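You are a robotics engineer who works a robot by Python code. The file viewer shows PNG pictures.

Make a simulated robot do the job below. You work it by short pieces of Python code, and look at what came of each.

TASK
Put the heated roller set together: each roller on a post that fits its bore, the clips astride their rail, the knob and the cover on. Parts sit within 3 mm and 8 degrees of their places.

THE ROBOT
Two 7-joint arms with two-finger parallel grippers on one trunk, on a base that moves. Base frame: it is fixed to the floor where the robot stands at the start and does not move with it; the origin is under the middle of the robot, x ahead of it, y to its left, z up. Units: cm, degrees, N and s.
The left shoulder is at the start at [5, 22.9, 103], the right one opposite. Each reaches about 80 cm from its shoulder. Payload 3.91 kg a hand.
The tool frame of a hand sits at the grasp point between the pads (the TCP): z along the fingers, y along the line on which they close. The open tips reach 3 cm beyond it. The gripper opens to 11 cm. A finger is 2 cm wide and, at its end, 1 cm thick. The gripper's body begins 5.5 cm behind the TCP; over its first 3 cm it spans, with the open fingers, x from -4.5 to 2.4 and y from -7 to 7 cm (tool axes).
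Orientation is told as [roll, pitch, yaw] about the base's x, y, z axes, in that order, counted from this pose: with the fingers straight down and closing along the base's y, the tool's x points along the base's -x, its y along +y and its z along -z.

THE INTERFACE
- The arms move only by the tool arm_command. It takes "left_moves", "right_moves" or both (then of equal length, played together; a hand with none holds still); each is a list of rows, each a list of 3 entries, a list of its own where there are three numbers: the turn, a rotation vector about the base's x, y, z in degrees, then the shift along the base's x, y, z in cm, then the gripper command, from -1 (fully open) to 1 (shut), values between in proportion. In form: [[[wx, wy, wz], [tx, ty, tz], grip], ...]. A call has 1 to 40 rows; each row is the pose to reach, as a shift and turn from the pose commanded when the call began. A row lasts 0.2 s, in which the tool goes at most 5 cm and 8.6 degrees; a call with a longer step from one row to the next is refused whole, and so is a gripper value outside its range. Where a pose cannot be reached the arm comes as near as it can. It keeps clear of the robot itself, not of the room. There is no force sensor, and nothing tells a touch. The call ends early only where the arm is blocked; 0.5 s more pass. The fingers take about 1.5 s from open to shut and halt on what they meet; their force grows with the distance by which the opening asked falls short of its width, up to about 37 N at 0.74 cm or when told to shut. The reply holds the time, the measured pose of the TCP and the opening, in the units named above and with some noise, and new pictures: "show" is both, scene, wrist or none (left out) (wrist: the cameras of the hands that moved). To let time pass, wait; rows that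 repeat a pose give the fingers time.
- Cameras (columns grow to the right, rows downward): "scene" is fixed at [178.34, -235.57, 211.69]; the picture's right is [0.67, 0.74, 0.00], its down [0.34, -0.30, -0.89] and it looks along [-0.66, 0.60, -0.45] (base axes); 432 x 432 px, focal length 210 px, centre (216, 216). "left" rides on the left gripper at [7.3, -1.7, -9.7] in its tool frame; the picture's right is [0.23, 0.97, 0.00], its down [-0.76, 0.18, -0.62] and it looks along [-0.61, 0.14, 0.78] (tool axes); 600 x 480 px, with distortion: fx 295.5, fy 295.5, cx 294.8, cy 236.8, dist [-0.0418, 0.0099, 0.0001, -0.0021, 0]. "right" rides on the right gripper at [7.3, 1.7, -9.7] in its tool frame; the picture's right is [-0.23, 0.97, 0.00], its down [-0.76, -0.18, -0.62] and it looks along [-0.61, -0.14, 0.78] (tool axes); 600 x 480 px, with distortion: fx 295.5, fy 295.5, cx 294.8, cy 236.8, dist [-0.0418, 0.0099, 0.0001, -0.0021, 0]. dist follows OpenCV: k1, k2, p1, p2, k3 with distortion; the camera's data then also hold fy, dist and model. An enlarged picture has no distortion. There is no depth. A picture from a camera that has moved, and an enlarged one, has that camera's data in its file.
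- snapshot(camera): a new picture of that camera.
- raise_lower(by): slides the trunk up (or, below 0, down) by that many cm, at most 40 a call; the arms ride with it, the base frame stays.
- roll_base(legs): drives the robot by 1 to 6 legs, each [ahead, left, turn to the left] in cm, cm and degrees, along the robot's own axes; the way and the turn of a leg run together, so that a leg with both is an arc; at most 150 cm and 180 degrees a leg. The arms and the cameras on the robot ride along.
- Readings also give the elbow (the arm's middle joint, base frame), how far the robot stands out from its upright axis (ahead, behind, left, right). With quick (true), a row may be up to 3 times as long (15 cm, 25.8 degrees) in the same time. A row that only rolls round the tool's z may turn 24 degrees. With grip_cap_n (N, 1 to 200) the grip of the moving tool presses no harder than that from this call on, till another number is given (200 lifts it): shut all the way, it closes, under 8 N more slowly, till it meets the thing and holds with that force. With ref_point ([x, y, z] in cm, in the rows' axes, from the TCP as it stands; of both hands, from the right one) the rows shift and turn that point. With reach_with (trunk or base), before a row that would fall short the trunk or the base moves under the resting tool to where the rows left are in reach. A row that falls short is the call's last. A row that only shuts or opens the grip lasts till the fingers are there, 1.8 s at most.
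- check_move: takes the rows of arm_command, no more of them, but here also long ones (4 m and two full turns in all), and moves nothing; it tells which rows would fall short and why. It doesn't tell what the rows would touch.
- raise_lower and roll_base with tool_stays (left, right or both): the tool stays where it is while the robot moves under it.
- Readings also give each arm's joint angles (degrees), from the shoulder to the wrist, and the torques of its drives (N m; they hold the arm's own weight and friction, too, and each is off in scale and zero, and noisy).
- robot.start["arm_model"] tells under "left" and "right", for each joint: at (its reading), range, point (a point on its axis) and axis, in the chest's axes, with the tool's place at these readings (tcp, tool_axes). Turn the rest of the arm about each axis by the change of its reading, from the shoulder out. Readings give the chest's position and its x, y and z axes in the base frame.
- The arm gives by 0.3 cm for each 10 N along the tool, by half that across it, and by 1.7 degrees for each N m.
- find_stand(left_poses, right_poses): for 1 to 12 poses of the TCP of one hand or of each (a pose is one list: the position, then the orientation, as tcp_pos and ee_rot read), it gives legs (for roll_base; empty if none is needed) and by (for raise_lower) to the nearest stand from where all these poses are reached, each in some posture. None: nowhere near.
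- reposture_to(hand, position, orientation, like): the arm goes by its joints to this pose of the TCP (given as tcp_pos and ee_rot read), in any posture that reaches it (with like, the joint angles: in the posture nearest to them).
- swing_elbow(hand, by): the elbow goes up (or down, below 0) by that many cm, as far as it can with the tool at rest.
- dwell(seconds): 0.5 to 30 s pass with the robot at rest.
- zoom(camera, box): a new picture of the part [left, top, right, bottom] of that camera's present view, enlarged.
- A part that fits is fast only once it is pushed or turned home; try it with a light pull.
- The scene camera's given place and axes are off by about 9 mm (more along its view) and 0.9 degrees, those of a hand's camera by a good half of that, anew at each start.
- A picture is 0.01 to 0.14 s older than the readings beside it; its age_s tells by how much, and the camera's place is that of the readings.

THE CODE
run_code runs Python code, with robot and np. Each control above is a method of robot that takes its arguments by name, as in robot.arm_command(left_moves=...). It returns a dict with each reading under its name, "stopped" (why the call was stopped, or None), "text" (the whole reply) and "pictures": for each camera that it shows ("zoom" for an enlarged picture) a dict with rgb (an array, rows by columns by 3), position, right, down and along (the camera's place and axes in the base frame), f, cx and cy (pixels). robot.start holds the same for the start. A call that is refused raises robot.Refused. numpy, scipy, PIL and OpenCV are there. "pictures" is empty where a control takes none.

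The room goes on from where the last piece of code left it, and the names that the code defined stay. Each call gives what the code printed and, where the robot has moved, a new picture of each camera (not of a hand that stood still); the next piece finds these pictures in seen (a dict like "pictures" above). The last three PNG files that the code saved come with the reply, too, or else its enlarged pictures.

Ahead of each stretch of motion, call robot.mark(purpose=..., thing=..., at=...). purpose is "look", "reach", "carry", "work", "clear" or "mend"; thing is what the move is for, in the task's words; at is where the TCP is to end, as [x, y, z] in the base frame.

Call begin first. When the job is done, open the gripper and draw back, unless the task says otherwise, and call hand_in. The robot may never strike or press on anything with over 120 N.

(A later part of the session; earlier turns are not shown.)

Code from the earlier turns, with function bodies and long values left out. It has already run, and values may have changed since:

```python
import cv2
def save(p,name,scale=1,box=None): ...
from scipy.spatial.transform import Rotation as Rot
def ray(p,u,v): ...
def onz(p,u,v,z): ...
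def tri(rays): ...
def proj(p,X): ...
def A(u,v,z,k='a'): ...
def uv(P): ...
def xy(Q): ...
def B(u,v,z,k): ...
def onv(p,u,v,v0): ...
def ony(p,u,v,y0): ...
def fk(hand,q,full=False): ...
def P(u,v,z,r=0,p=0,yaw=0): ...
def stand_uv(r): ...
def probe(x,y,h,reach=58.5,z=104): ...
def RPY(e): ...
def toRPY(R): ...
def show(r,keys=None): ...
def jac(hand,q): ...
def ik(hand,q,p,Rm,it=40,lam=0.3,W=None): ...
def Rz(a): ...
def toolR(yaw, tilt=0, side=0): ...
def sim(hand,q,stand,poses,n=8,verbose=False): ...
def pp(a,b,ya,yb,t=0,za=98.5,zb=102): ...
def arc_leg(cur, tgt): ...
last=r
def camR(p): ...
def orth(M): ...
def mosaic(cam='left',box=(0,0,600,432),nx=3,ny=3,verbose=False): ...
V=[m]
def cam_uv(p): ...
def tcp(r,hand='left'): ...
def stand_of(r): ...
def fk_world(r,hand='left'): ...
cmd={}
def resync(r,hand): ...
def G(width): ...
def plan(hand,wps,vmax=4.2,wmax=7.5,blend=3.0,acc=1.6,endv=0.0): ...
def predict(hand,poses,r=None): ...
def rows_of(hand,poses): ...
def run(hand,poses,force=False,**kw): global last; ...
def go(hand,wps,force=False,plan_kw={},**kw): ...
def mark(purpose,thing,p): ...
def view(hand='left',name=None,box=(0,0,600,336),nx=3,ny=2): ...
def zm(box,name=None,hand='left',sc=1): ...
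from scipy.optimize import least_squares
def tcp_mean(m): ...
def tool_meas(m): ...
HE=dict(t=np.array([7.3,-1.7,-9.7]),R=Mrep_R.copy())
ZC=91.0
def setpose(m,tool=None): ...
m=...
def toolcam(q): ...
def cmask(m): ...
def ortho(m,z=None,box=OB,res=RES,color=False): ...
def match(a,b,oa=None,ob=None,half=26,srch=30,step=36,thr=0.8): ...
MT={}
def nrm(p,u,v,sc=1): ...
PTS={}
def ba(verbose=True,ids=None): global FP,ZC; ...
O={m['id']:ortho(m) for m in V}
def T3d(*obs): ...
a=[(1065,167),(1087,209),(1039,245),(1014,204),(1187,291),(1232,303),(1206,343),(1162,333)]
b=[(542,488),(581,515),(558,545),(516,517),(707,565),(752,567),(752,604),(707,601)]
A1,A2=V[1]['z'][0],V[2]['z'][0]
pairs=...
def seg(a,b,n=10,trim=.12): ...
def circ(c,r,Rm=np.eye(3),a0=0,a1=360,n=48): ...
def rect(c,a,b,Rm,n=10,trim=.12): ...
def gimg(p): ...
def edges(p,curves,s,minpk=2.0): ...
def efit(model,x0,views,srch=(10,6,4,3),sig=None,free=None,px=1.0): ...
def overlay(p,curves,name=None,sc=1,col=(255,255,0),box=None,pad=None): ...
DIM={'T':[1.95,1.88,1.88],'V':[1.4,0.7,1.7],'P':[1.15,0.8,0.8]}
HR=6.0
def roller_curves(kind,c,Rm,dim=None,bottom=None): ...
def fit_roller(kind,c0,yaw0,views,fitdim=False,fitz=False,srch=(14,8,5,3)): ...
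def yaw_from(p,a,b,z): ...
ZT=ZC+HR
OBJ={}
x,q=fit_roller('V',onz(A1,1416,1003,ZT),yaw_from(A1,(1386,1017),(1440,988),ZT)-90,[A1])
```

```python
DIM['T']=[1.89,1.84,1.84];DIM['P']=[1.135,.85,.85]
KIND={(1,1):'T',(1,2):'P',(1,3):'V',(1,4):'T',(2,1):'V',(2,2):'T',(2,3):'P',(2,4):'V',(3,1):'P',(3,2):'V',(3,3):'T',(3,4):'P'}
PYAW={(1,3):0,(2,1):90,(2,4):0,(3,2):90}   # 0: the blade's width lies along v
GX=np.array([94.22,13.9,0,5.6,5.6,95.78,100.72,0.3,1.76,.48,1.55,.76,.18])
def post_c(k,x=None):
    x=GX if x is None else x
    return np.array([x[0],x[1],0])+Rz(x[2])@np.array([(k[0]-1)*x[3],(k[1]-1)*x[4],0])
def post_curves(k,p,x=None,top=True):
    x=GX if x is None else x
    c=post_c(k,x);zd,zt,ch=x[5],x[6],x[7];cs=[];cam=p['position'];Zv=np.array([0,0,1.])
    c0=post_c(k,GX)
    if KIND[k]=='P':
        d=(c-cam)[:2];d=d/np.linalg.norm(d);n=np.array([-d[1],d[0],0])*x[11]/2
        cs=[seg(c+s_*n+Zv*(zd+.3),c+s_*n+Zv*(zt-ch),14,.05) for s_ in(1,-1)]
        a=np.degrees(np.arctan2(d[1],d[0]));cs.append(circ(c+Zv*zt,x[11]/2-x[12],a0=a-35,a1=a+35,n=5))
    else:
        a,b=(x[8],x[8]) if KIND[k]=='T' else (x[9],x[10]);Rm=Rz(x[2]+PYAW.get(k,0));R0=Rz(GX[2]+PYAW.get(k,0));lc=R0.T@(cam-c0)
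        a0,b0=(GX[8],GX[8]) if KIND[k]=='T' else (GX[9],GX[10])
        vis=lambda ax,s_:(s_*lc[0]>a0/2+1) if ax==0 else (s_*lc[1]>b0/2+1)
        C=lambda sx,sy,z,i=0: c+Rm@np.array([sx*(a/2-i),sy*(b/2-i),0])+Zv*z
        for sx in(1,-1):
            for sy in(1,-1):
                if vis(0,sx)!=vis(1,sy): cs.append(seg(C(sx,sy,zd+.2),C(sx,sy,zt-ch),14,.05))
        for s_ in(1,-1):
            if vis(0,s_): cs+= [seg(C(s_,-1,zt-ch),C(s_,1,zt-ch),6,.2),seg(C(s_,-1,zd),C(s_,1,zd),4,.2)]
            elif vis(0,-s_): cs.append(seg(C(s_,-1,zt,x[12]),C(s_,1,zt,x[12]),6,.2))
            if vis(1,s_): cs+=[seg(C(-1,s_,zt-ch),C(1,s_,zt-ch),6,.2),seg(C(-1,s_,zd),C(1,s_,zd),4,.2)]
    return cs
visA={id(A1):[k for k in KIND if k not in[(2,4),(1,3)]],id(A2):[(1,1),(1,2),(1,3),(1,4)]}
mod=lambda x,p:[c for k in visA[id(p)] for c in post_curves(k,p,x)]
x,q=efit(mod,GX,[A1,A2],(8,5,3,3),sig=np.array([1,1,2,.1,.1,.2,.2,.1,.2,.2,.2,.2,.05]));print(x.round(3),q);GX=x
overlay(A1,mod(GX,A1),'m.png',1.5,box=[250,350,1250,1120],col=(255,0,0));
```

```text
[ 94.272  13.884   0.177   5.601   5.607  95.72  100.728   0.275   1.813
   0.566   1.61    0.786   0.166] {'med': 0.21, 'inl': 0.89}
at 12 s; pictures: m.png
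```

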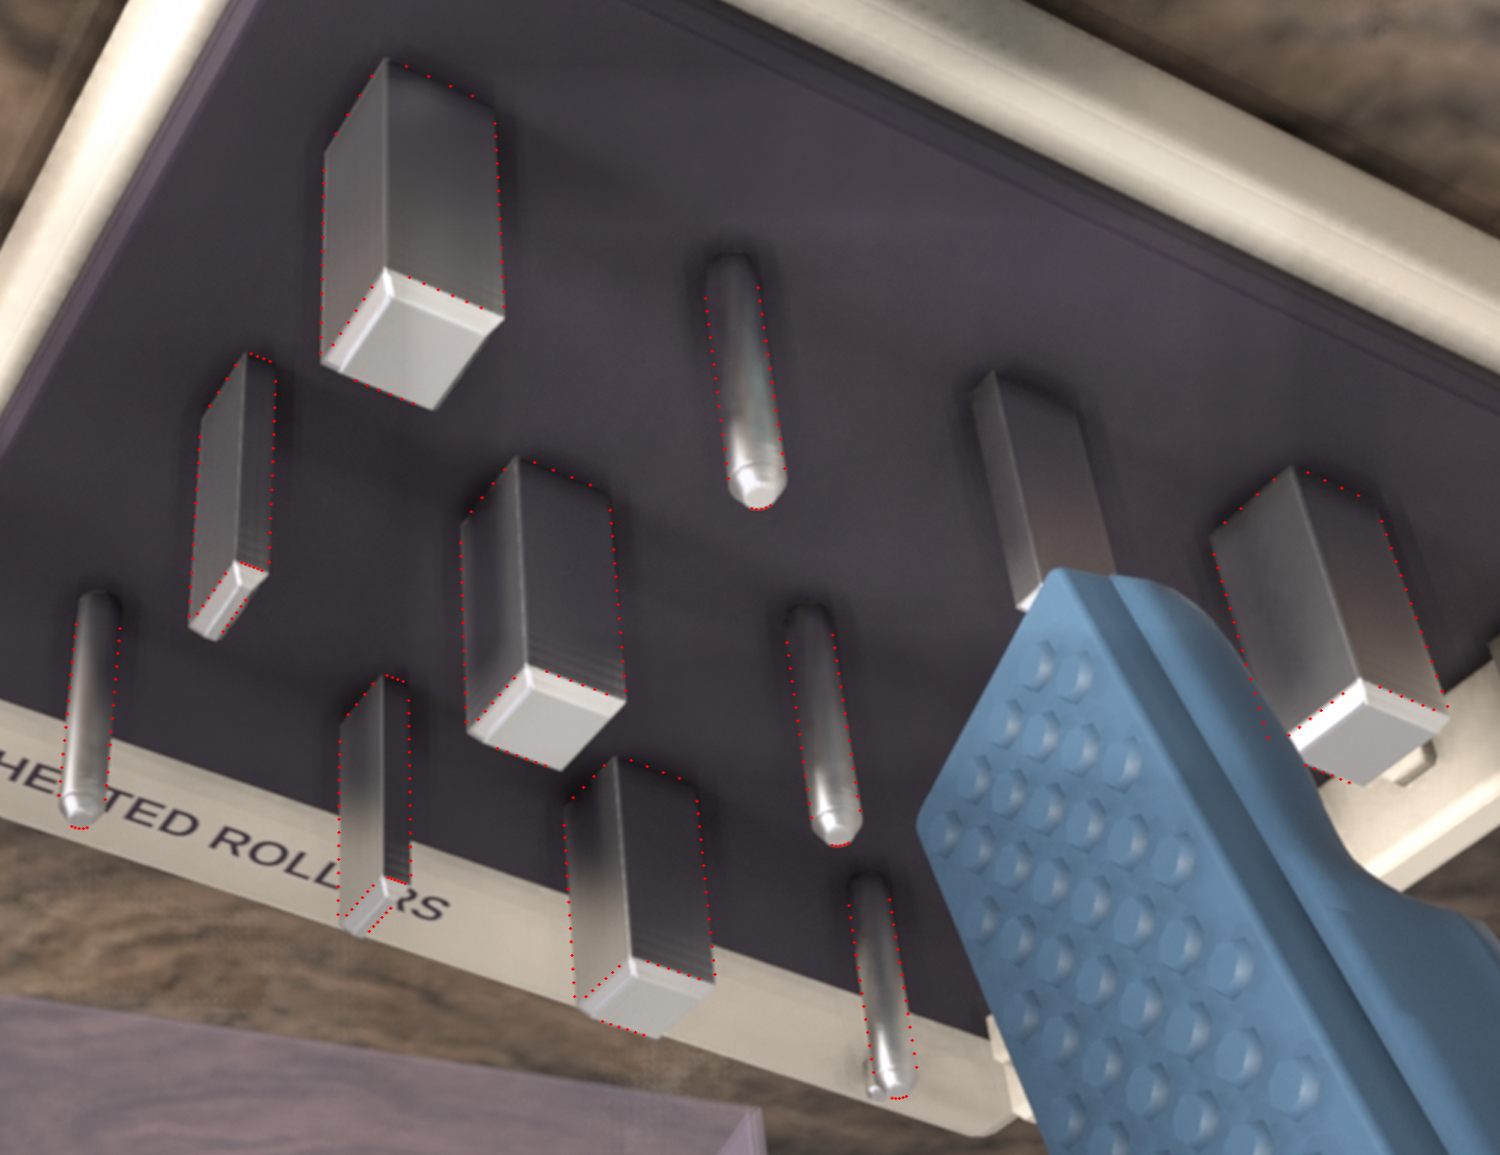

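```python
o=OBJ['T1'];Rg=toolR(6)
pg=np.array([o[0],o[1],ZT+1.0])
ps=plan('left',[(pg+[0,0,6],Rg,G(5.6)),(pg,Rg,G(5.6),2.5)])
print(predict('left',ps))
mark('reach','teal roller',pg)
run('left',ps+[(pg,Rg,1.0)],grip_cap_n=20)
m=view(name='m.png');setpose(m,tool_meas(m))
```

```text
{'err': np.float64(0.0), 'elbow_v': np.float64(38.6), 'elbow_z': np.float64(122.8), 'margin': array([ 64.,  22.,  31.,  13.,  69.,   6., 124.]), 'q': array([ 101.2,  124.2, -116.3,  128.6,   74.3,  -80.8,   45.3]), 'n': 7}
t 15.9 rows 8 tcp [72.11 21.13 98.59] dp [-0.04 -0.22  0.09] dw [-0.2  0.1 -0.2] grip 3.65 q [92.1, 121.9, -111.9, 129.1, 76.3, -75.1, 47.1] elbow [ 49.  39. 126.] stopped None
Traceback (most recent call last):
  File "code30", line 7, in <module>
    m=view(name='m.png');setpose(m,tool_meas(m))
                                   ~~~~~~~~~^^^
  File "code24", line 4, in tool_meas
    Rr=m['rep'][1]@Mrep_R.T;Rm=orth(m['tcp'][1]+m['fk'][1]+Rr)
       ~^^^^^^^
KeyError: 'rep'
at 16 s; pictures: scene, left, m.png
```

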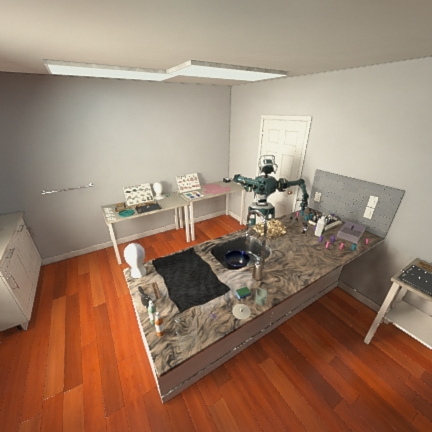

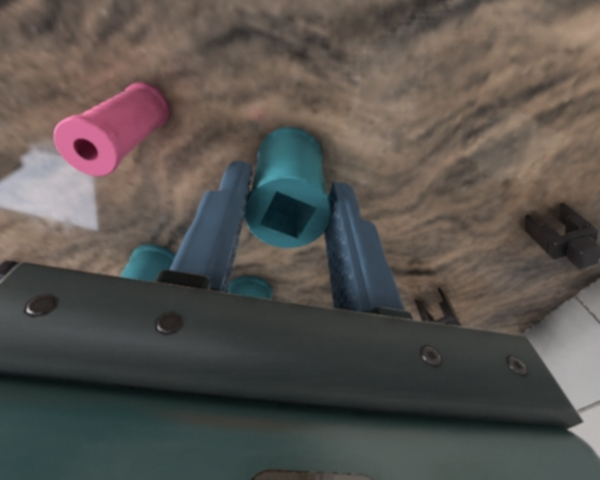

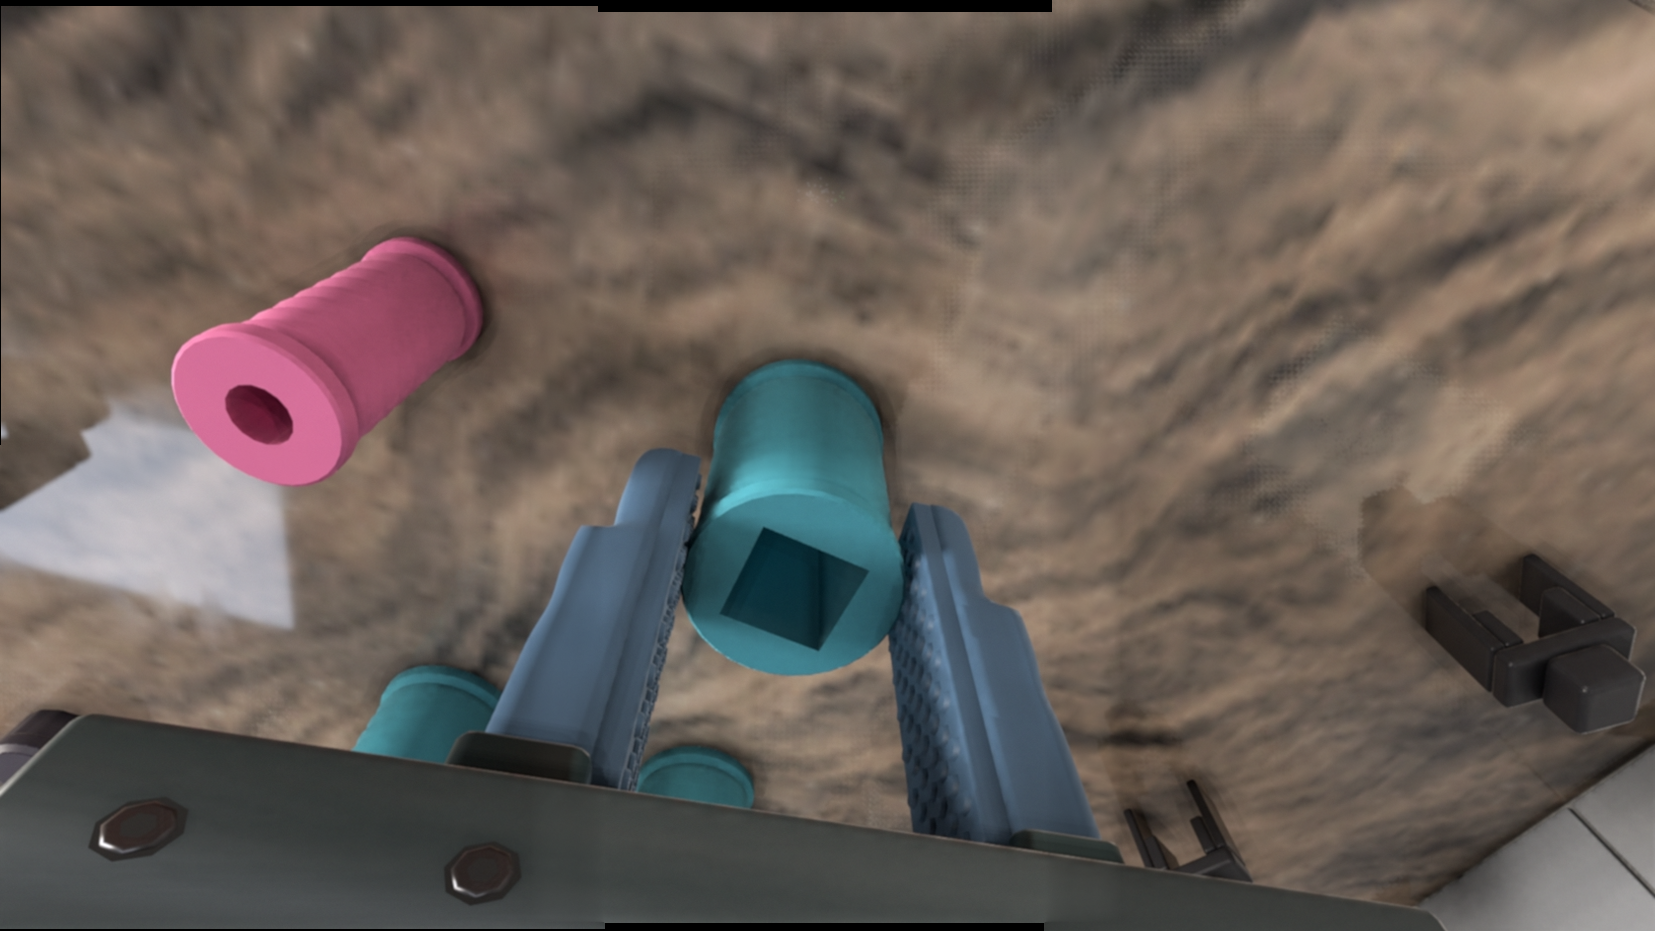

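```python
V[3]['rep']=(V[3]['position'].copy(),camR(V[3]).copy());setpose(V[3],tool_meas(V[3]))
def view(hand='left',name=None,box=(0,0,600,336),nx=3,ny=2):
    m=cam_uv(mosaic(hand,box,nx,ny));m['tcp']=tcp(last,hand);m['fk']=fk_world(last,hand);m['cmd']=cmd[hand];m['width']=last[hand+'_grip_width'];m['id']=len(V);V.append(m)
    m['rep']=(m['position'].copy(),camR(m).copy());setpose(m,tool_meas(m))
    if name: save(m,name)
    return m
def link(j,others,srch=14):
    O[j]=ortho(V[j])
    for i in others:
        MT[i,j]=match(V[i],V[j],O[i],O[j],srch=srch,step=24,thr=.75)
        if len(MT[i,j])<4: MT.pop((i,j));continue
        print(i,j,len(MT[i,j]),np.median(MT[i,j][:,6:8],0).round(3),MT[i,j][:,6:8].std(0).round(3))
def reortho():
    for i in list(O): O[i]=ortho(V[i])
reortho();link(3,[0,1,2]);ba()
F=np.diag([-1.,1,-1])
def held_curves(kind,x,R0,cam,H=HR):
    Rm=Rot.from_rotvec(np.radians([x[4],x[5],0])).as_matrix()@R0@Rz(x[3]);c=np.array(x[:3]);r,a,b=DIM[kind]
    r=x[6] if len(x)>6 else r
    lc=Rm.T@(cam-c);az=np.degrees(np.arctan2(lc[1],lc[0]));cb=c-Rm[:,2]*H
    cs=[circ(c,r,Rm,az+125,az+235,20),circ(c,r,Rm,az-55,az+55,20),circ(cb,r,Rm,az-65,az+65,36)]
    if len(x)>7: a,b=(x[7],x[7]) if kind!='V' else (x[7],x[8])
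    return cs+([circ(c,a/2,Rm,n=36)] if kind=='P' else rect(c,a,b,Rm))
def held_pose(x,R0): return np.array(x[:3]),Rot.from_rotvec(np.radians([x[4],x[5],0])).as_matrix()@R0@Rz(x[3])
def fit_held(kind,p,x0,R0,srch=(22,12,6,4,3),name=None,extra=False,sig=None):
    t=toolcam(p);mod=lambda x,q: held_curves(kind,x,R0,HE['t'])
    x0=list(x0[:6])+([DIM[kind][0],DIM[kind][1],DIM[kind][2]] if extra else [])
    free=[i for i in range(len(x0)) if not(i==3 and kind=='P')]
    sg=np.array([1,1,1,10,5,5,.05,.05,.05][:len(x0)]) if sig is None else sig
    x,_=efit(mod,x0,[t],srch[:2],free=[0,1,2]+([3] if kind!='P' else []),sig=np.array([1,1,.05,10,5,5,.05,.05,.05][:len(x0)]))
    x,q=efit(mod,x,[t],srch[1:],free=free,sig=sg)
    if name: overlay(t,mod(x,t),name,1.5,pad=60,col=(255,0,0))
    return x,q
zh=zm([235,115,345,255]);V[3]['z']=[zh];setpose(V[3]);print(zh['f'],zh['rgb'].shape)
p,Rm=V[3]['tool'];c=Rm.T@(np.array([o[0],o[1],ZC+6])-p);print('expected',c.round(3))
x,q=fit_held('T',zh,[*c,o[3]-6,0,0],F,name='c.png');print(x.round(3),q)
xh=x
x,q=fit_held('T',V[3],[*c,o[3]-6,0,0],F,srch=(14,8,4,3));print(x.round(3),q)
x,q=fit_held('T',zh,xh,F,extra=True,sig=np.array([1,1,.003,10,5,5,.1,.1,.1]),srch=(4,4,3,3));print(x.round(3),q)
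x,q=fit_roller('P',OBJ['P1'][:3],0,[V[2],V[3]],True,True);print('P1',x.round(3),q)
```

```text
1 3 12 [0.05  0.067] [0.026 0.015]
2 3 146 [0.049 0.072] [0.012 0.011]
HE t [ 7.105 -1.404 -9.44 ] rot [-0.25 -0.44  0.08] zc 91.445 finger [0.986 5.596 2.997]
sd [0.071 0.023 0.126 0.041 0.06  0.068 0.157 0.015 0.054 0.049]
finger res [-0.1 -0.1  0.1 -0.  -0.5 -0.3  0.5  0.4] match rms [0.22 0.46 0.36 0.7  0.21] pts rms 0.63
pose corr [[ 0.    0.    0.01  0.02  0.02  0.  ]
 [-0.01  0.    0.01  0.    0.01 -0.11]
 [ 0.03  0.04 -0.03  0.05 -0.04  0.07]
 [-0.03 -0.04  0.   -0.03  0.01  0.03]]
1002.3 (479, 600, 3)
expected [-0.129  0.186  1.125]
[ -0.248   0.05    1.249 -12.883   0.397   0.017] {'med': 0.4, 'inl': 0.65}
[ -0.255   0.047   1.26  -12.892   0.343  -0.07 ] {'med': 0.5, 'inl': 0.6}
[-2.7500e-01  3.0000e-03  1.2470e+00 -1.2602e+01 -7.0000e-02  4.6300e-01
  1.8760e+00  1.9240e+00  1.8400e+00] {'med': 0.13, 'inl': 0.91}
P1 [71.755 12.996 97.466  0.     1.101  0.861  0.85 ] {'med': 0.34, 'inl': 0.73}
at 16 s; pictures: c.png
```

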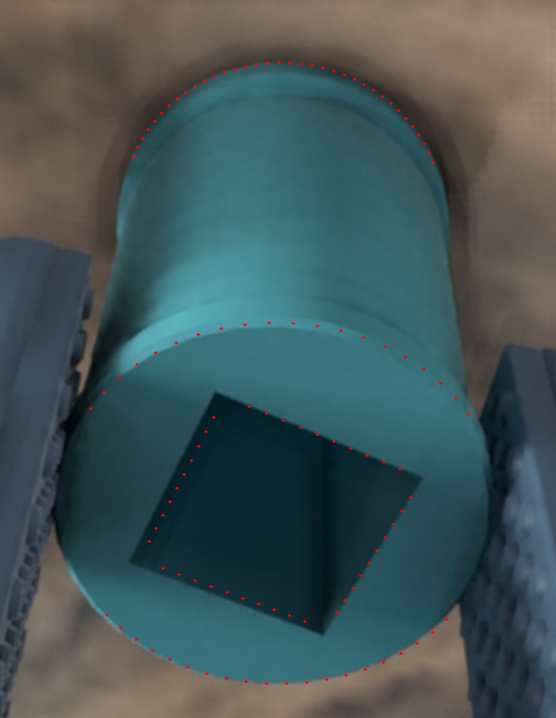

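```python
ZT=ZC+HR
GAM=1.0
def gimg(p):
    if p.get('gam')!=GAM:
        a=p['rgb'].astype(np.float32);p['g']=cv2.GaussianBlur(np.sqrt(a+4)*16,(0,0),0.9);p['lin']=cv2.GaussianBlur((a/255)**GAM*255,(0,0),0.7);p['gam']=GAM
    return p['g']
def edges(p,curves,s,minpk=2.0):
    g=gimg(p);H,W=g.shape[:2];Q=[];N=[]
    for c in curves:
        q=proj(p,c);t=np.gradient(q,axis=0);t/=np.linalg.norm(t,axis=1,keepdims=True)+1e-9;Q.append(q);N.append(np.stack([-t[:,1],t[:,0]],1))
    Q=np.vstack(Q);N=np.vstack(N);o=np.arange(-s-3,s+3.01,.5);T=np.stack([N[:,1],-N[:,0]],1);prof=0;pl=0
    for k in(-1.5,0,1.5):
        XY=(Q[:,None]+N[:,None]*o[None,:,None]+k*T[:,None]).astype(np.float32)
        prof=prof+cv2.remap(g,XY[...,0],XY[...,1],cv2.INTER_LINEAR,borderMode=cv2.BORDER_REPLICATE)/3
        pl=pl+cv2.remap(p['lin'],XY[...,0],XY[...,1],cv2.INTER_LINEAR,borderMode=cv2.BORDER_REPLICATE)/3
    gr=np.linalg.norm(np.gradient(prof,axis=1),axis=2)*2;gl=np.linalg.norm(np.gradient(pl,axis=1),axis=2)
    w=gr*np.exp(-.5*(o/(s*1.0))**2);w[:,:5]=0;w[:,-5:]=0
    k=w.argmax(1);ii=np.arange(len(k));d=np.zeros(len(k))
    for i in ii:
        lo=max(k[i]-3,0);kk=lo+gl[i,lo:k[i]+4].argmax();sl=slice(max(kk-5,0),kk+6);ww=np.clip(gl[i,sl]-.5*gl[i,kk],0,None)+1e-9;d[i]=(o[sl]*ww).sum()/ww.sum()
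    pk=gr[ii,k];ok=(pk>minpk)&(Q[:,0]>3)&(Q[:,0]<W-4)&(Q[:,1]>3)&(Q[:,1]<H-4)
    return Q+N*d[:,None],N,ok*np.clip(pk/8,0,1)
for GAM in (1.0,1.6,2.2,3):
    x,q=efit(lambda x,q: held_curves('T',x,F,HE['t']),[-.25,0,1.125,-12.7,0,0,1.86,1.9,1.9],[toolcam(zh)],(6,4,3,3),free=[0,1,3,4,5,6,7]);print(GAM,'near',x.round(3),q)
    x,q=fit_roller('T',[*OBJ['T1'][:2],ZT],OBJ['T1'][3],[V[2]],True);print('   far T1',x.round(3),q)
    x,q=fit_roller('T',[*OBJ['T2'][:2],ZT],OBJ['T2'][3],[V[1],V[2]],True,True);print('   far T2',x.round(3),q)
    x,q=fit_roller('P',[*OBJ['P1'][:2],ZT],0,[V[3]],True);print('   P near',x.round(3),q)
    x,q=fit_roller('P',[*OBJ['P1'][:2],ZT],0,[V[2]],True);print('   P far',x.round(3),q)
    x,q=fit_roller('V',[*OBJ['V2'][:2],ZT],OBJ['V2'][3],[V[1],V[0]],True,True);print('   V2',x.round(3),q)
    x,q=efit(mod,GX,[A1,A2],(5,3,3),sig=np.array([1,1,2,.1,.1,.2,.2,.1,.2,.2,.2,.2,.05]));print('   grid',x.round(3).tolist(),q)
```

```text
1.0 near [ -0.191  -0.014   1.125 -12.615  -0.098   0.238   1.852   1.903   1.9  ] {'med': 0.18, 'inl': 0.88}
   far T1 [72.188 21.396 97.445 -6.048  1.891  1.861  1.84 ] {'med': 0.38, 'inl': 0.9}
   far T2 [ 83.685  14.066  97.449 -24.684   1.881   1.858   1.84 ] {'med': 0.25, 'inl': 0.85}
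   P near [71.772 12.991 97.445  0.     1.094  0.877  0.85 ] {'med': 0.14, 'inl': 0.89}
   P far [71.751 12.98  97.445  0.     1.132  0.859  0.85 ] {'med': 0.34, 'inl': 0.93}
   V2 [104.389   3.43   97.445  24.175   1.481   0.592   1.632] {'med': 0.23, 'inl': 0.84}
   grid [94.33, 13.904, 0.134, 5.606, 5.613, 95.666, 100.676, 0.275, 1.813, 0.566, 1.61, 0.783, 0.171] {'med': 0.21, 'inl': 0.88}
1.6 near [ -0.191  -0.014   1.125 -12.618  -0.083   0.174   1.853   1.907   1.9  ] {'med': 0.23, 'inl': 0.84}
   far T1 [72.187 21.394 97.445 -6.139  1.888  1.878  1.84 ] {'med': 0.37, 'inl': 0.9}
   far T2 [ 83.685  14.065  97.45  -24.693   1.875   1.876   1.84 ] {'med': 0.26, 'inl': 0.84}
   P near [71.772 12.991 97.445  0.     1.093  0.882  0.85 ] {'med': 0.14, 'inl': 0.89}
   P far [71.75  12.979 97.445  0.     1.129  0.87   0.85 ] {'med': 0.37, 'inl': 0.92}
   V2 [104.388   3.434  97.448  23.928   1.463   0.624   1.657] {'med': 0.19, 'inl': 0.91}
   grid [94.331, 13.905, 0.138, 5.607, 5.612, 95.666, 100.676, 0.272, 1.81, 0.564, 1.607, 0.776, 0.175] {'med': 0.21, 'inl': 0.88}
2.2 near [ -0.192  -0.014   1.125 -12.616  -0.089   0.133   1.854   1.91    1.9  ] {'med': 0.29, 'inl': 0.84}
   far T1 [72.187 21.393 97.445 -6.195  1.884  1.892  1.84 ] {'med': 0.35, 'inl': 0.91}
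   far T2 [ 83.685  14.065  97.451 -24.691   1.869   1.89    1.84 ] {'med': 0.26, 'inl': 0.83}
   P near [71.772 12.99  97.445  0.     1.093  0.886  0.85 ] {'med': 0.15, 'inl': 0.89}
   P far [71.749 12.979 97.445  0.     1.125  0.879  0.85 ] {'med': 0.4, 'inl': 0.93}
   V2 [104.384   3.433  97.45   23.775   1.453   0.65    1.675] {'med': 0.18, 'inl': 0.91}
   grid [94.331, 13.905, 0.141, 5.607, 5.612, 95.666, 100.679, 0.271, 1.808, 0.562, 1.604, 0.769, 0.181] {'med': 0.23, 'inl': 0.88}
3 near [-1.9200e-01 -1.4000e-02  1.1250e+00 -1.2648e+01 -3.3000e-02  2.0000e-03
  1.8530e+00  1.9130e+00  1.9000e+00] {'med': 0.32, 'inl': 0.79}
   far T1 [72.189 21.394 97.445 -6.241  1.877  1.906  1.84 ] {'med': 0.34, 'inl': 0.88}
   far T2 [ 83.684  14.066  97.453 -24.685   1.86    1.904   1.84 ] {'med': 0.25, 'inl': 0.84}
   P near [71.772 12.99  97.445  0.     1.092  0.89   0.85 ] {'med': 0.15, 'inl': 0.9}
   P far [71.748 12.978 97.445  0.     1.122  0.889  0.85 ] {'med': 0.42, 'inl': 0.95}
   V2 [104.38    3.432  97.451  23.701   1.445   0.678   1.693] {'med': 0.21, 'inl': 0.93}
   grid [94.332, 13.906, 0.146, 5.608, 5.612, 95.667, 100.681, 0.27, 1.805, 0.56, 1.601, 0.76, 0.186] {'med': 0.24, 'inl': 0.85}
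at 16 s; pictures: none, as the robot has not moved
```

```python
GAM=2.4
DIM.update(T=[1.853,1.91,1.91],P=[1.095,.89,.89],V=[1.45,.68,1.70])
GX,q=efit(mod,GX,[A1,A2],(5,3,3),sig=np.array([1,1,2,.1,.1,.2,.2,.1,.2,.2,.2,.2,.05]));GX[3]=GX[4]=5.6
GX,q=efit(mod,GX,[A1,A2],(3,3),free=[0,1,2,5,6,7,8,9,10,11,12]);print(GX.round(3),q)
for n,vs in dict(T2=[V[1],V[2]],T3=[V[1],V[2]],P1=[V[2],V[3]],V2=[V[0],V[1]],V1=[A1]).items():
    x,q=fit_roller(n[0],[*OBJ[n][:2],ZT],OBJ[n][3],vs);OBJ[n]=x[:4];print(n,x[:4].round(2),q)
xh,q=efit(lambda x,q: held_curves('T',x,F,HE['t']),[-.19,0,1.125,-12.6,0,0],[toolcam(zh)],(4,3,3));print(xh.round(3),q)
HELD=dict(kind='T',x=xh,R0=F,name='T1')
def tool_for(top,Robj,held=None):
    c,Rr=held_pose((held or HELD)['x'],(held or HELD)['R0']);Rt=Robj@Rr.T;return np.array(top)-Rt@c,Rt
k=(2,2);top=post_c(k)+[0,0,GX[6]+0.6+HR]
ph,Rh_=tool_for(top,Rz(GX[2]));print(ph,toRPY(Rh_))
p0,R0=cmd['left']
wps=[([p0[0],p0[1],105],R0),([p0[0]+6,p0[1],110.5],R0),(ph+[-2,0,2.2],Rh_),(ph,Rh_,None,2)]
ps=plan('left',wps);print(predict('left',ps));print(np.round([p[0] for p in ps],1))
mark('carry','teal roller',ph)
run('left',ps)
m=view(name='m.png')
```

```text
[ 94.323  13.91    0.158   5.6     5.6    95.677 100.706   0.284   1.807
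   0.571   1.597   0.765   0.197] {'med': 0.4, 'inl': 0.83}
T2 [ 83.69  14.07  97.45 -24.72] {'med': 0.2, 'inl': 0.87}
T3 [84.53 21.71 97.45 14.16] {'med': 0.16, 'inl': 0.84}
P1 [71.77 12.99 97.45  0.  ] {'med': 0.36, 'inl': 0.82}
V2 [104.39   3.44  97.45  23.96] {'med': 0.19, 'inl': 0.9}
V1 [98.29 45.78 97.45 88.86] {'med': 0.27, 'inl': 0.81}
[ -0.19   -0.014   1.122 -12.628  -0.066   0.081] {'med': 0.31, 'inl': 0.81}
[ 99.7174904   19.49870208 108.42743742] [-0.06605012 -0.08103838 12.78592135]
{'err': np.float64(0.01), 'elbow_v': np.float64(38.9), 'elbow_z': np.float64(125.5), 'margin': array([ 74.,  23.,  38.,  13.,  73.,  18., 125.]), 'q': array([ 92.4,  75.9, -92. ,  64. ,  90.4, -90.4,  32.9]), 'n': 12}
[[ 72.1  21.4  99.7]
 [ 72.2  21.4 102.3]
 [ 73.2  21.4 105.7]
 [ 76.   21.4 108.5]
 [ 79.3  21.2 110.3]
 [ 83.2  20.9 110.5]
 [ 87.1  20.5 110.6]
 [ 91.1  20.1 110.6]
 [ 95.   19.8 110.6]
 [ 97.6  19.5 110.4]
 [ 99.   19.5 109.2]
 [ 99.7  19.5 108.4]]
t 18.8 rows 12 tcp [ 99.56  19.31 108.65] dp [-0.16 -0.19  0.22] dw [0.  0.1 0.1] grip 3.65 q [88.7, 76.1, -87.7, 64.5, 89.3, -90.8, 33.4] elbow [ 71.  28. 127.] stopped None
at 19 s; pictures: scene, left, m.png
```

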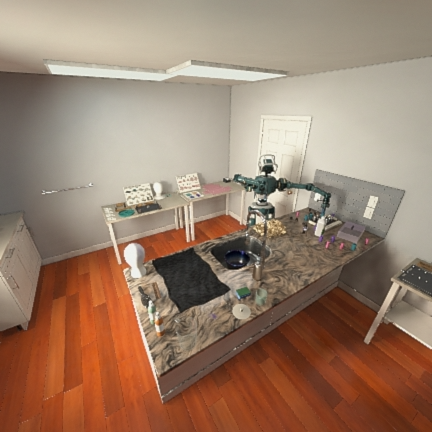

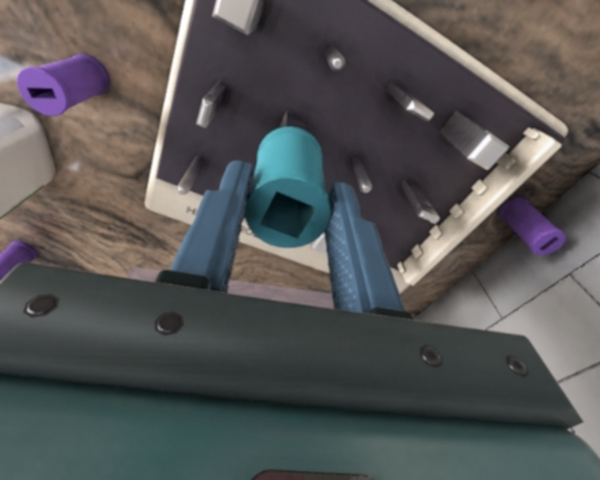

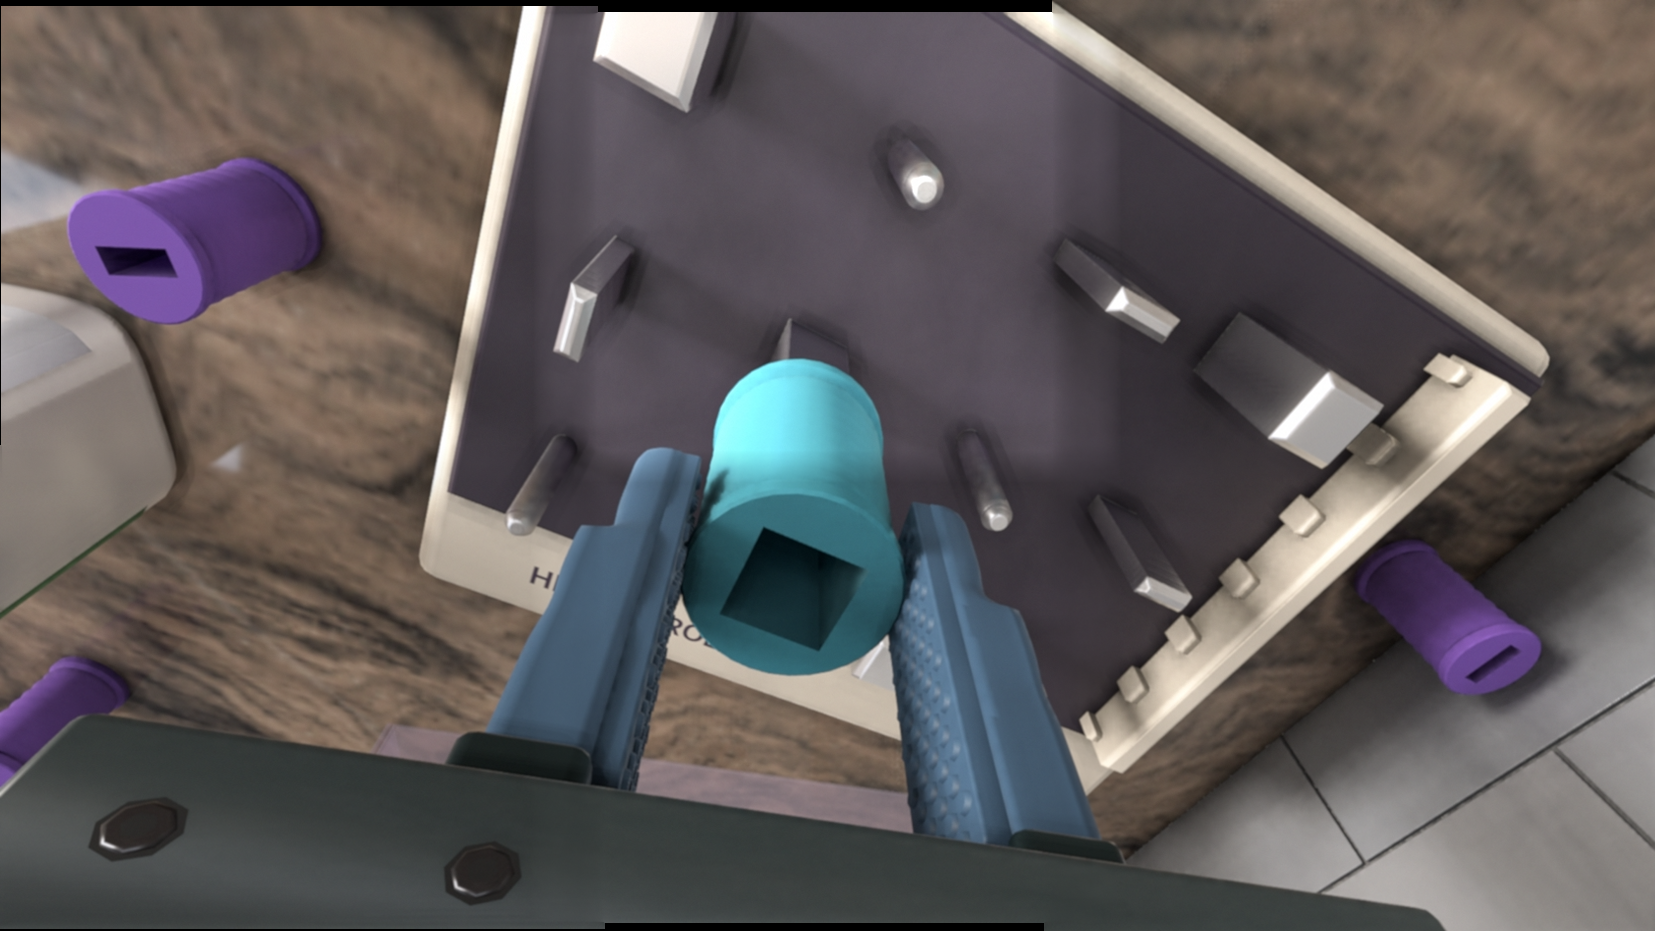

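```python
PLACED={}   # post -> roller kind
def vis_tool(Pt,width,held,tool=None):
    """Pt in the tool frame; 1 where nothing hides it"""
    cam=HE['t'];t=np.linspace(0.15,0.985,110)[None,:,None];S_=cam+(Pt[:,None]-cam)*t
    ay=np.abs(S_[...,1]);th=np.where(S_[...,2]>0.3,1.25,2.0)
    occ=(np.abs(S_[...,0])<1.15)&(ay>width/2-.1)&(ay<width/2+th)&(S_[...,2]<3.15)&(S_[...,2]>-6)
    if held is not None:
        c,Rr=held_pose(held['x'],held['R0']);L=(S_-c)@Rr
        if held['kind'] in 'TVP': occ|=(np.hypot(L[...,0],L[...,1])<DIM[held['kind']][0]+.12)&(L[...,2]<.1)&(L[...,2]>-HR-.1)
        else: occ|=(np.hypot(L[...,0],L[...,1])<1.7)&(L[...,2]<.1)&(L[...,2]>-held.get('H',4)-.1)
    if tool is not None:
        Wd=S_@tool[1].T+tool[0];Pw=Pt@tool[1].T+tool[0]
        for k in KIND:
            c=post_c(k);d=np.hypot(Wd[...,0]-c[0],Wd[...,1]-c[1]);own=np.hypot(Pw[:,0]-c[0],Pw[:,1]-c[1])<(2 if k in PLACED else 1.4)
            r,zt=(DIM[KIND[k]][0]+.15,GX[5]+HR+.1) if k in PLACED else ({'T':1.3,'V':.9,'P':.5}[KIND[k]],GX[6]+.05)
            occ|=(d<r)&(Wd[...,2]<zt)&~own[:,None]
    n=(Pt-cam)@HE['R'];ok=(n[:,2]>1)&(n[:,1]/n[:,2]<0.17+0.135*n[:,0]/n[:,2])
    return (~occ.any(1))&ok
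def efit(model,x0,views,srch=(10,6,4,3),sig=None,free=None,px=1.0,vis=None):
    x0=np.array(x0,float);x=x0.copy();free=list(range(len(x))) if free is None else free
    for s in srch:
        E=[]
        for p in views:
            cs=model(x,p);e=list(edges(p,cs,s))
            if vis is not None: e[2]=e[2]*vis(np.vstack(cs),x,p)
            E.append(e)
        def res(y):
            z=x.copy();z[free]=y
            r=[((proj(p,np.vstack(model(z,p)))-e[0])*e[1]).sum(1)*e[2]/px for p,e in zip(views,E)]
            if sig is not None: r.append(((z-x0)/sig)[free])
            return np.concatenate(r)
        o=least_squares(res,x[free],loss='cauchy',f_scale=max(.7,s/4));x[free]=o.x
    n=sum(len(e[2]) for e in E);r=o.fun[:n];w=np.concatenate([e[2] for e in E])
    sd=np.sqrt(np.diag(np.linalg.pinv(o.jac.T@o.jac)))
    return x,dict(n=int((w>0).sum()),med=round(float(np.median(np.abs(r[w>0]))),2) if (w>0).any() else None,inl=round(float((np.abs(r[w>0])<1).mean()),2),sd=sd.round(3).tolist())
EXTRA=[]   # fixed edges of the set: functions of the view
def map_curves(m): return [c for k in KIND if k not in PLACED for c in post_curves(k,m)]+[c for f in EXTRA for c in f(m)]
def localize(m,held=None,name=None,srch=(9,5,3,3),sig=(.08,.08,.08,.1,.1,.1),start=None):
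    p0,R0=start or tool_meas(m);setpose(m,(p0,R0));cs=map_curves(m);t=toolcam(m)
    pose=lambda x:(p0+x[:3],Rot.from_rotvec(np.radians(x[3:])).as_matrix()@R0)
    def mod(x,q):
        p,Rm=pose(x);return [(c-p)@Rm for c in cs]
    x,q=efit(mod,np.zeros(6),[t],srch,sig=np.array(sig),vis=lambda Pt,x,q_: vis_tool(Pt,m['width'],held,pose(x)))
    setpose(m,pose(x));print('loc',x.round(3),q)
    if name:
        Pt=np.vstack(mod(x,t));overlay(t,[Pt[vis_tool(Pt,m['width'],held,pose(x))]],name,col=(255,0,0))
    return pose(x)
def remeasure(held,p=None,name=None):
    p=p or zm([235,105,345,260]);x0=np.array(held['x']);kind=held['kind']
    x,q=efit(lambda x,q: held_curves(kind,x,held['R0'],HE['t']),x0,[toolcam(p)],(8,5,3,3),free=[i for i in range(6) if not(i==3 and kind=='P')],sig=np.array([.3,.3,.02,5,3,3]))
    print('held',x.round(3),q);held['x']=x
    if name: overlay(toolcam(p),held_curves(kind,x,held['R0'],HE['t']),name,1.3,pad=50,col=(255,0,0))
def offset(tool,held,k):
    c,Rr=held_pose(held['x'],held['R0']);Rw=tool[1]@Rr;top=tool[0]+tool[1]@c;bot=top-Rw[:,2]*HR
    per={'T':90,'V':180,'P':360}[held['kind']];yaw=np.degrees(np.arctan2(Rw[1,0],Rw[0,0]))-GX[2]-PYAW.get(k,0);yaw=(yaw+per/2)%per-per/2
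    print('bottom-post',(bot-post_c(k)-[0,0,GX[6]]).round(3),'above deck %.2f'%(bot[2]-GX[5]),'lean',np.degrees(Rw[:2,2]).round(2),'yaw %.2f'%yaw)
    return bot,Rw,(0 if held['kind']=='P' else yaw)
tl=localize(m,HELD,'m.png');remeasure(HELD,name='c.png');offset(tl,HELD,(2,2))
print('tool-cmd',(tl[0]-cmd['left'][0]).round(3),np.degrees(Rot.from_matrix(tl[1]@cmd['left'][1].T).as_rotvec()).round(2))
```

```text
loc [ 0.086  0.034 -0.075  0.041  0.014 -0.008] {'n': 325, 'med': 0.45, 'inl': 0.8, 'sd': [0.013, 0.013, 0.013, 0.07, 0.071, 0.028]}
held [ -0.186  -0.015   1.114 -12.625  -0.146   0.309] {'n': 116, 'med': 0.24, 'inl': 0.92, 'sd': [0.008, 0.004, 0.012, 0.376, 0.101, 0.067]}
bottom-post [-0.122 -0.177  0.804] above deck 5.83 lean [ 0.35 -0.08] yaw 0.12
tool-cmd [-0.08  -0.186  0.196] [0.06 0.11 0.12]
at 19 s; pictures: m.png, c.png
```

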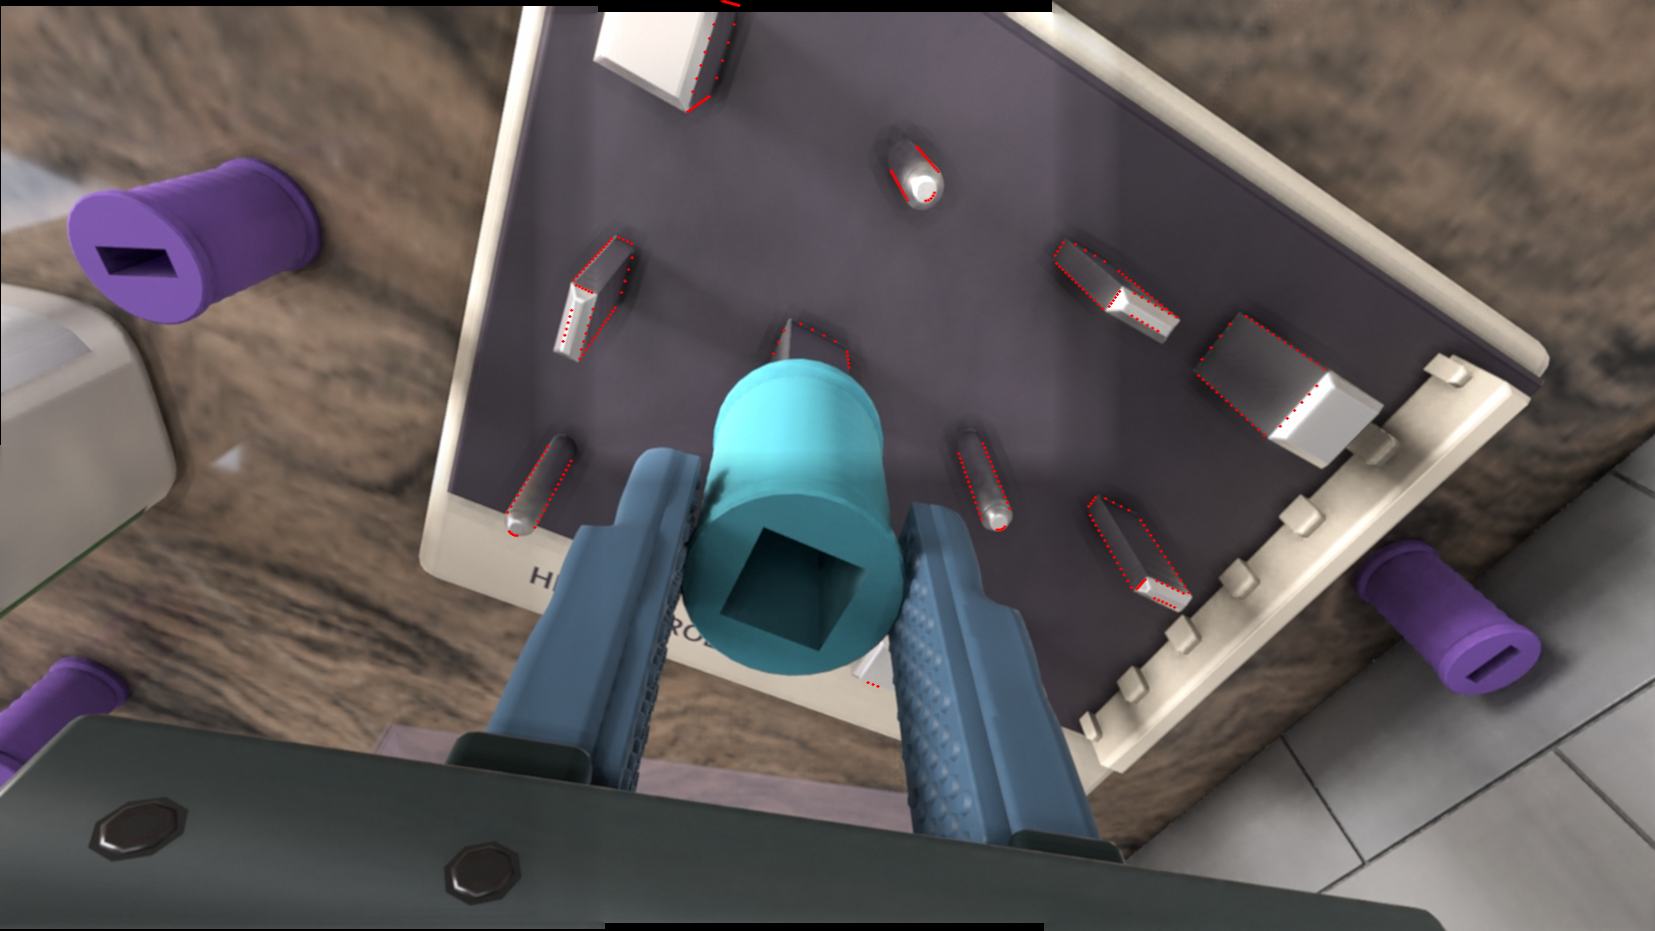

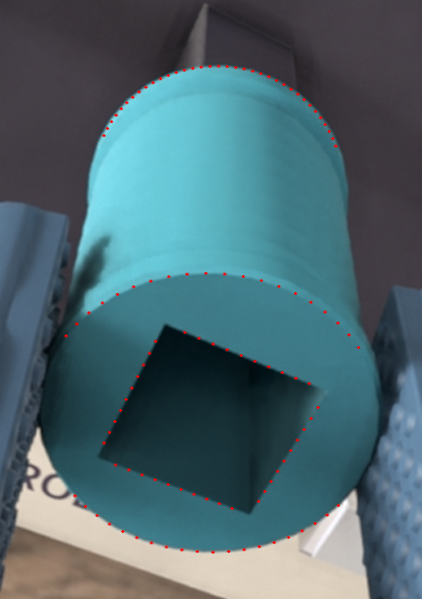

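```python
def corrected(tool,held,k,zbot,lean_gain=0.6,hand='left'):
    """commanded pose that puts the held roller's bottom on the post's axis at height zbot"""
    bot,Rw,yaw=offset(tool,held,k)
    ax=np.cross(Rw[:,2],[0,0,1.])*lean_gain;dR=Rz(-yaw)@Rot.from_rotvec(ax).as_matrix()
    tgt=post_c(k)+[0,0,zbot];pnew=tgt+dR@(tool[0]-bot)
    return cmd[hand][0]+(pnew-tool[0]),dR@cmd[hand][1]
def quick(held=None,name=None):
    m=view(box=(120,0,560,300),nx=2,ny=2);tl=localize(m,held,name)
    print('tool-cmd',(tl[0]-cmd['left'][0]).round(3),np.degrees(Rot.from_matrix(tl[1]@cmd['left'][1].T).as_rotvec()).round(2))
    return tl
pc,Rc_=corrected(tl,HELD,(2,2),GX[6]+0.15)
p0=cmd['left'][0];mid=np.r_[pc[:2],(p0[2]+pc[2])/2]
run('left',[(mid,Rc_,1.),(pc,Rc_,1.)])
tl=quick(HELD);offset(tl,HELD,(2,2));
```

```text
bottom-post [-0.122 -0.177  0.804] above deck 5.83 lean [ 0.35 -0.08] yaw 0.12
t 19.7 rows 2 tcp [ 99.73  19.83 107.93] dp [-0.09  0.14  0.16] dw [0.2 0.3 0.2] grip 3.65 q [87.8, 76.0, -87.9, 63.4, 89.6, -89.7, 32.4] elbow [ 71.  28. 127.] stopped None
loc [ 0.089  0.009 -0.112 -0.034  0.125  0.05 ] {'n': 320, 'med': 0.41, 'inl': 0.81, 'sd': [0.018, 0.012, 0.013, 0.07, 0.107, 0.028]}
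tool-cmd [0.005 0.085 0.146] [0.11 0.42 0.28]
bottom-post [0.046 0.279 0.099] above deck 5.13 lean [ 0.45 -0.09] yaw 0.17
at 20 s; pictures: scene, left, 191_zoom.png, 192_zoom.png, 193_zoom.png
```

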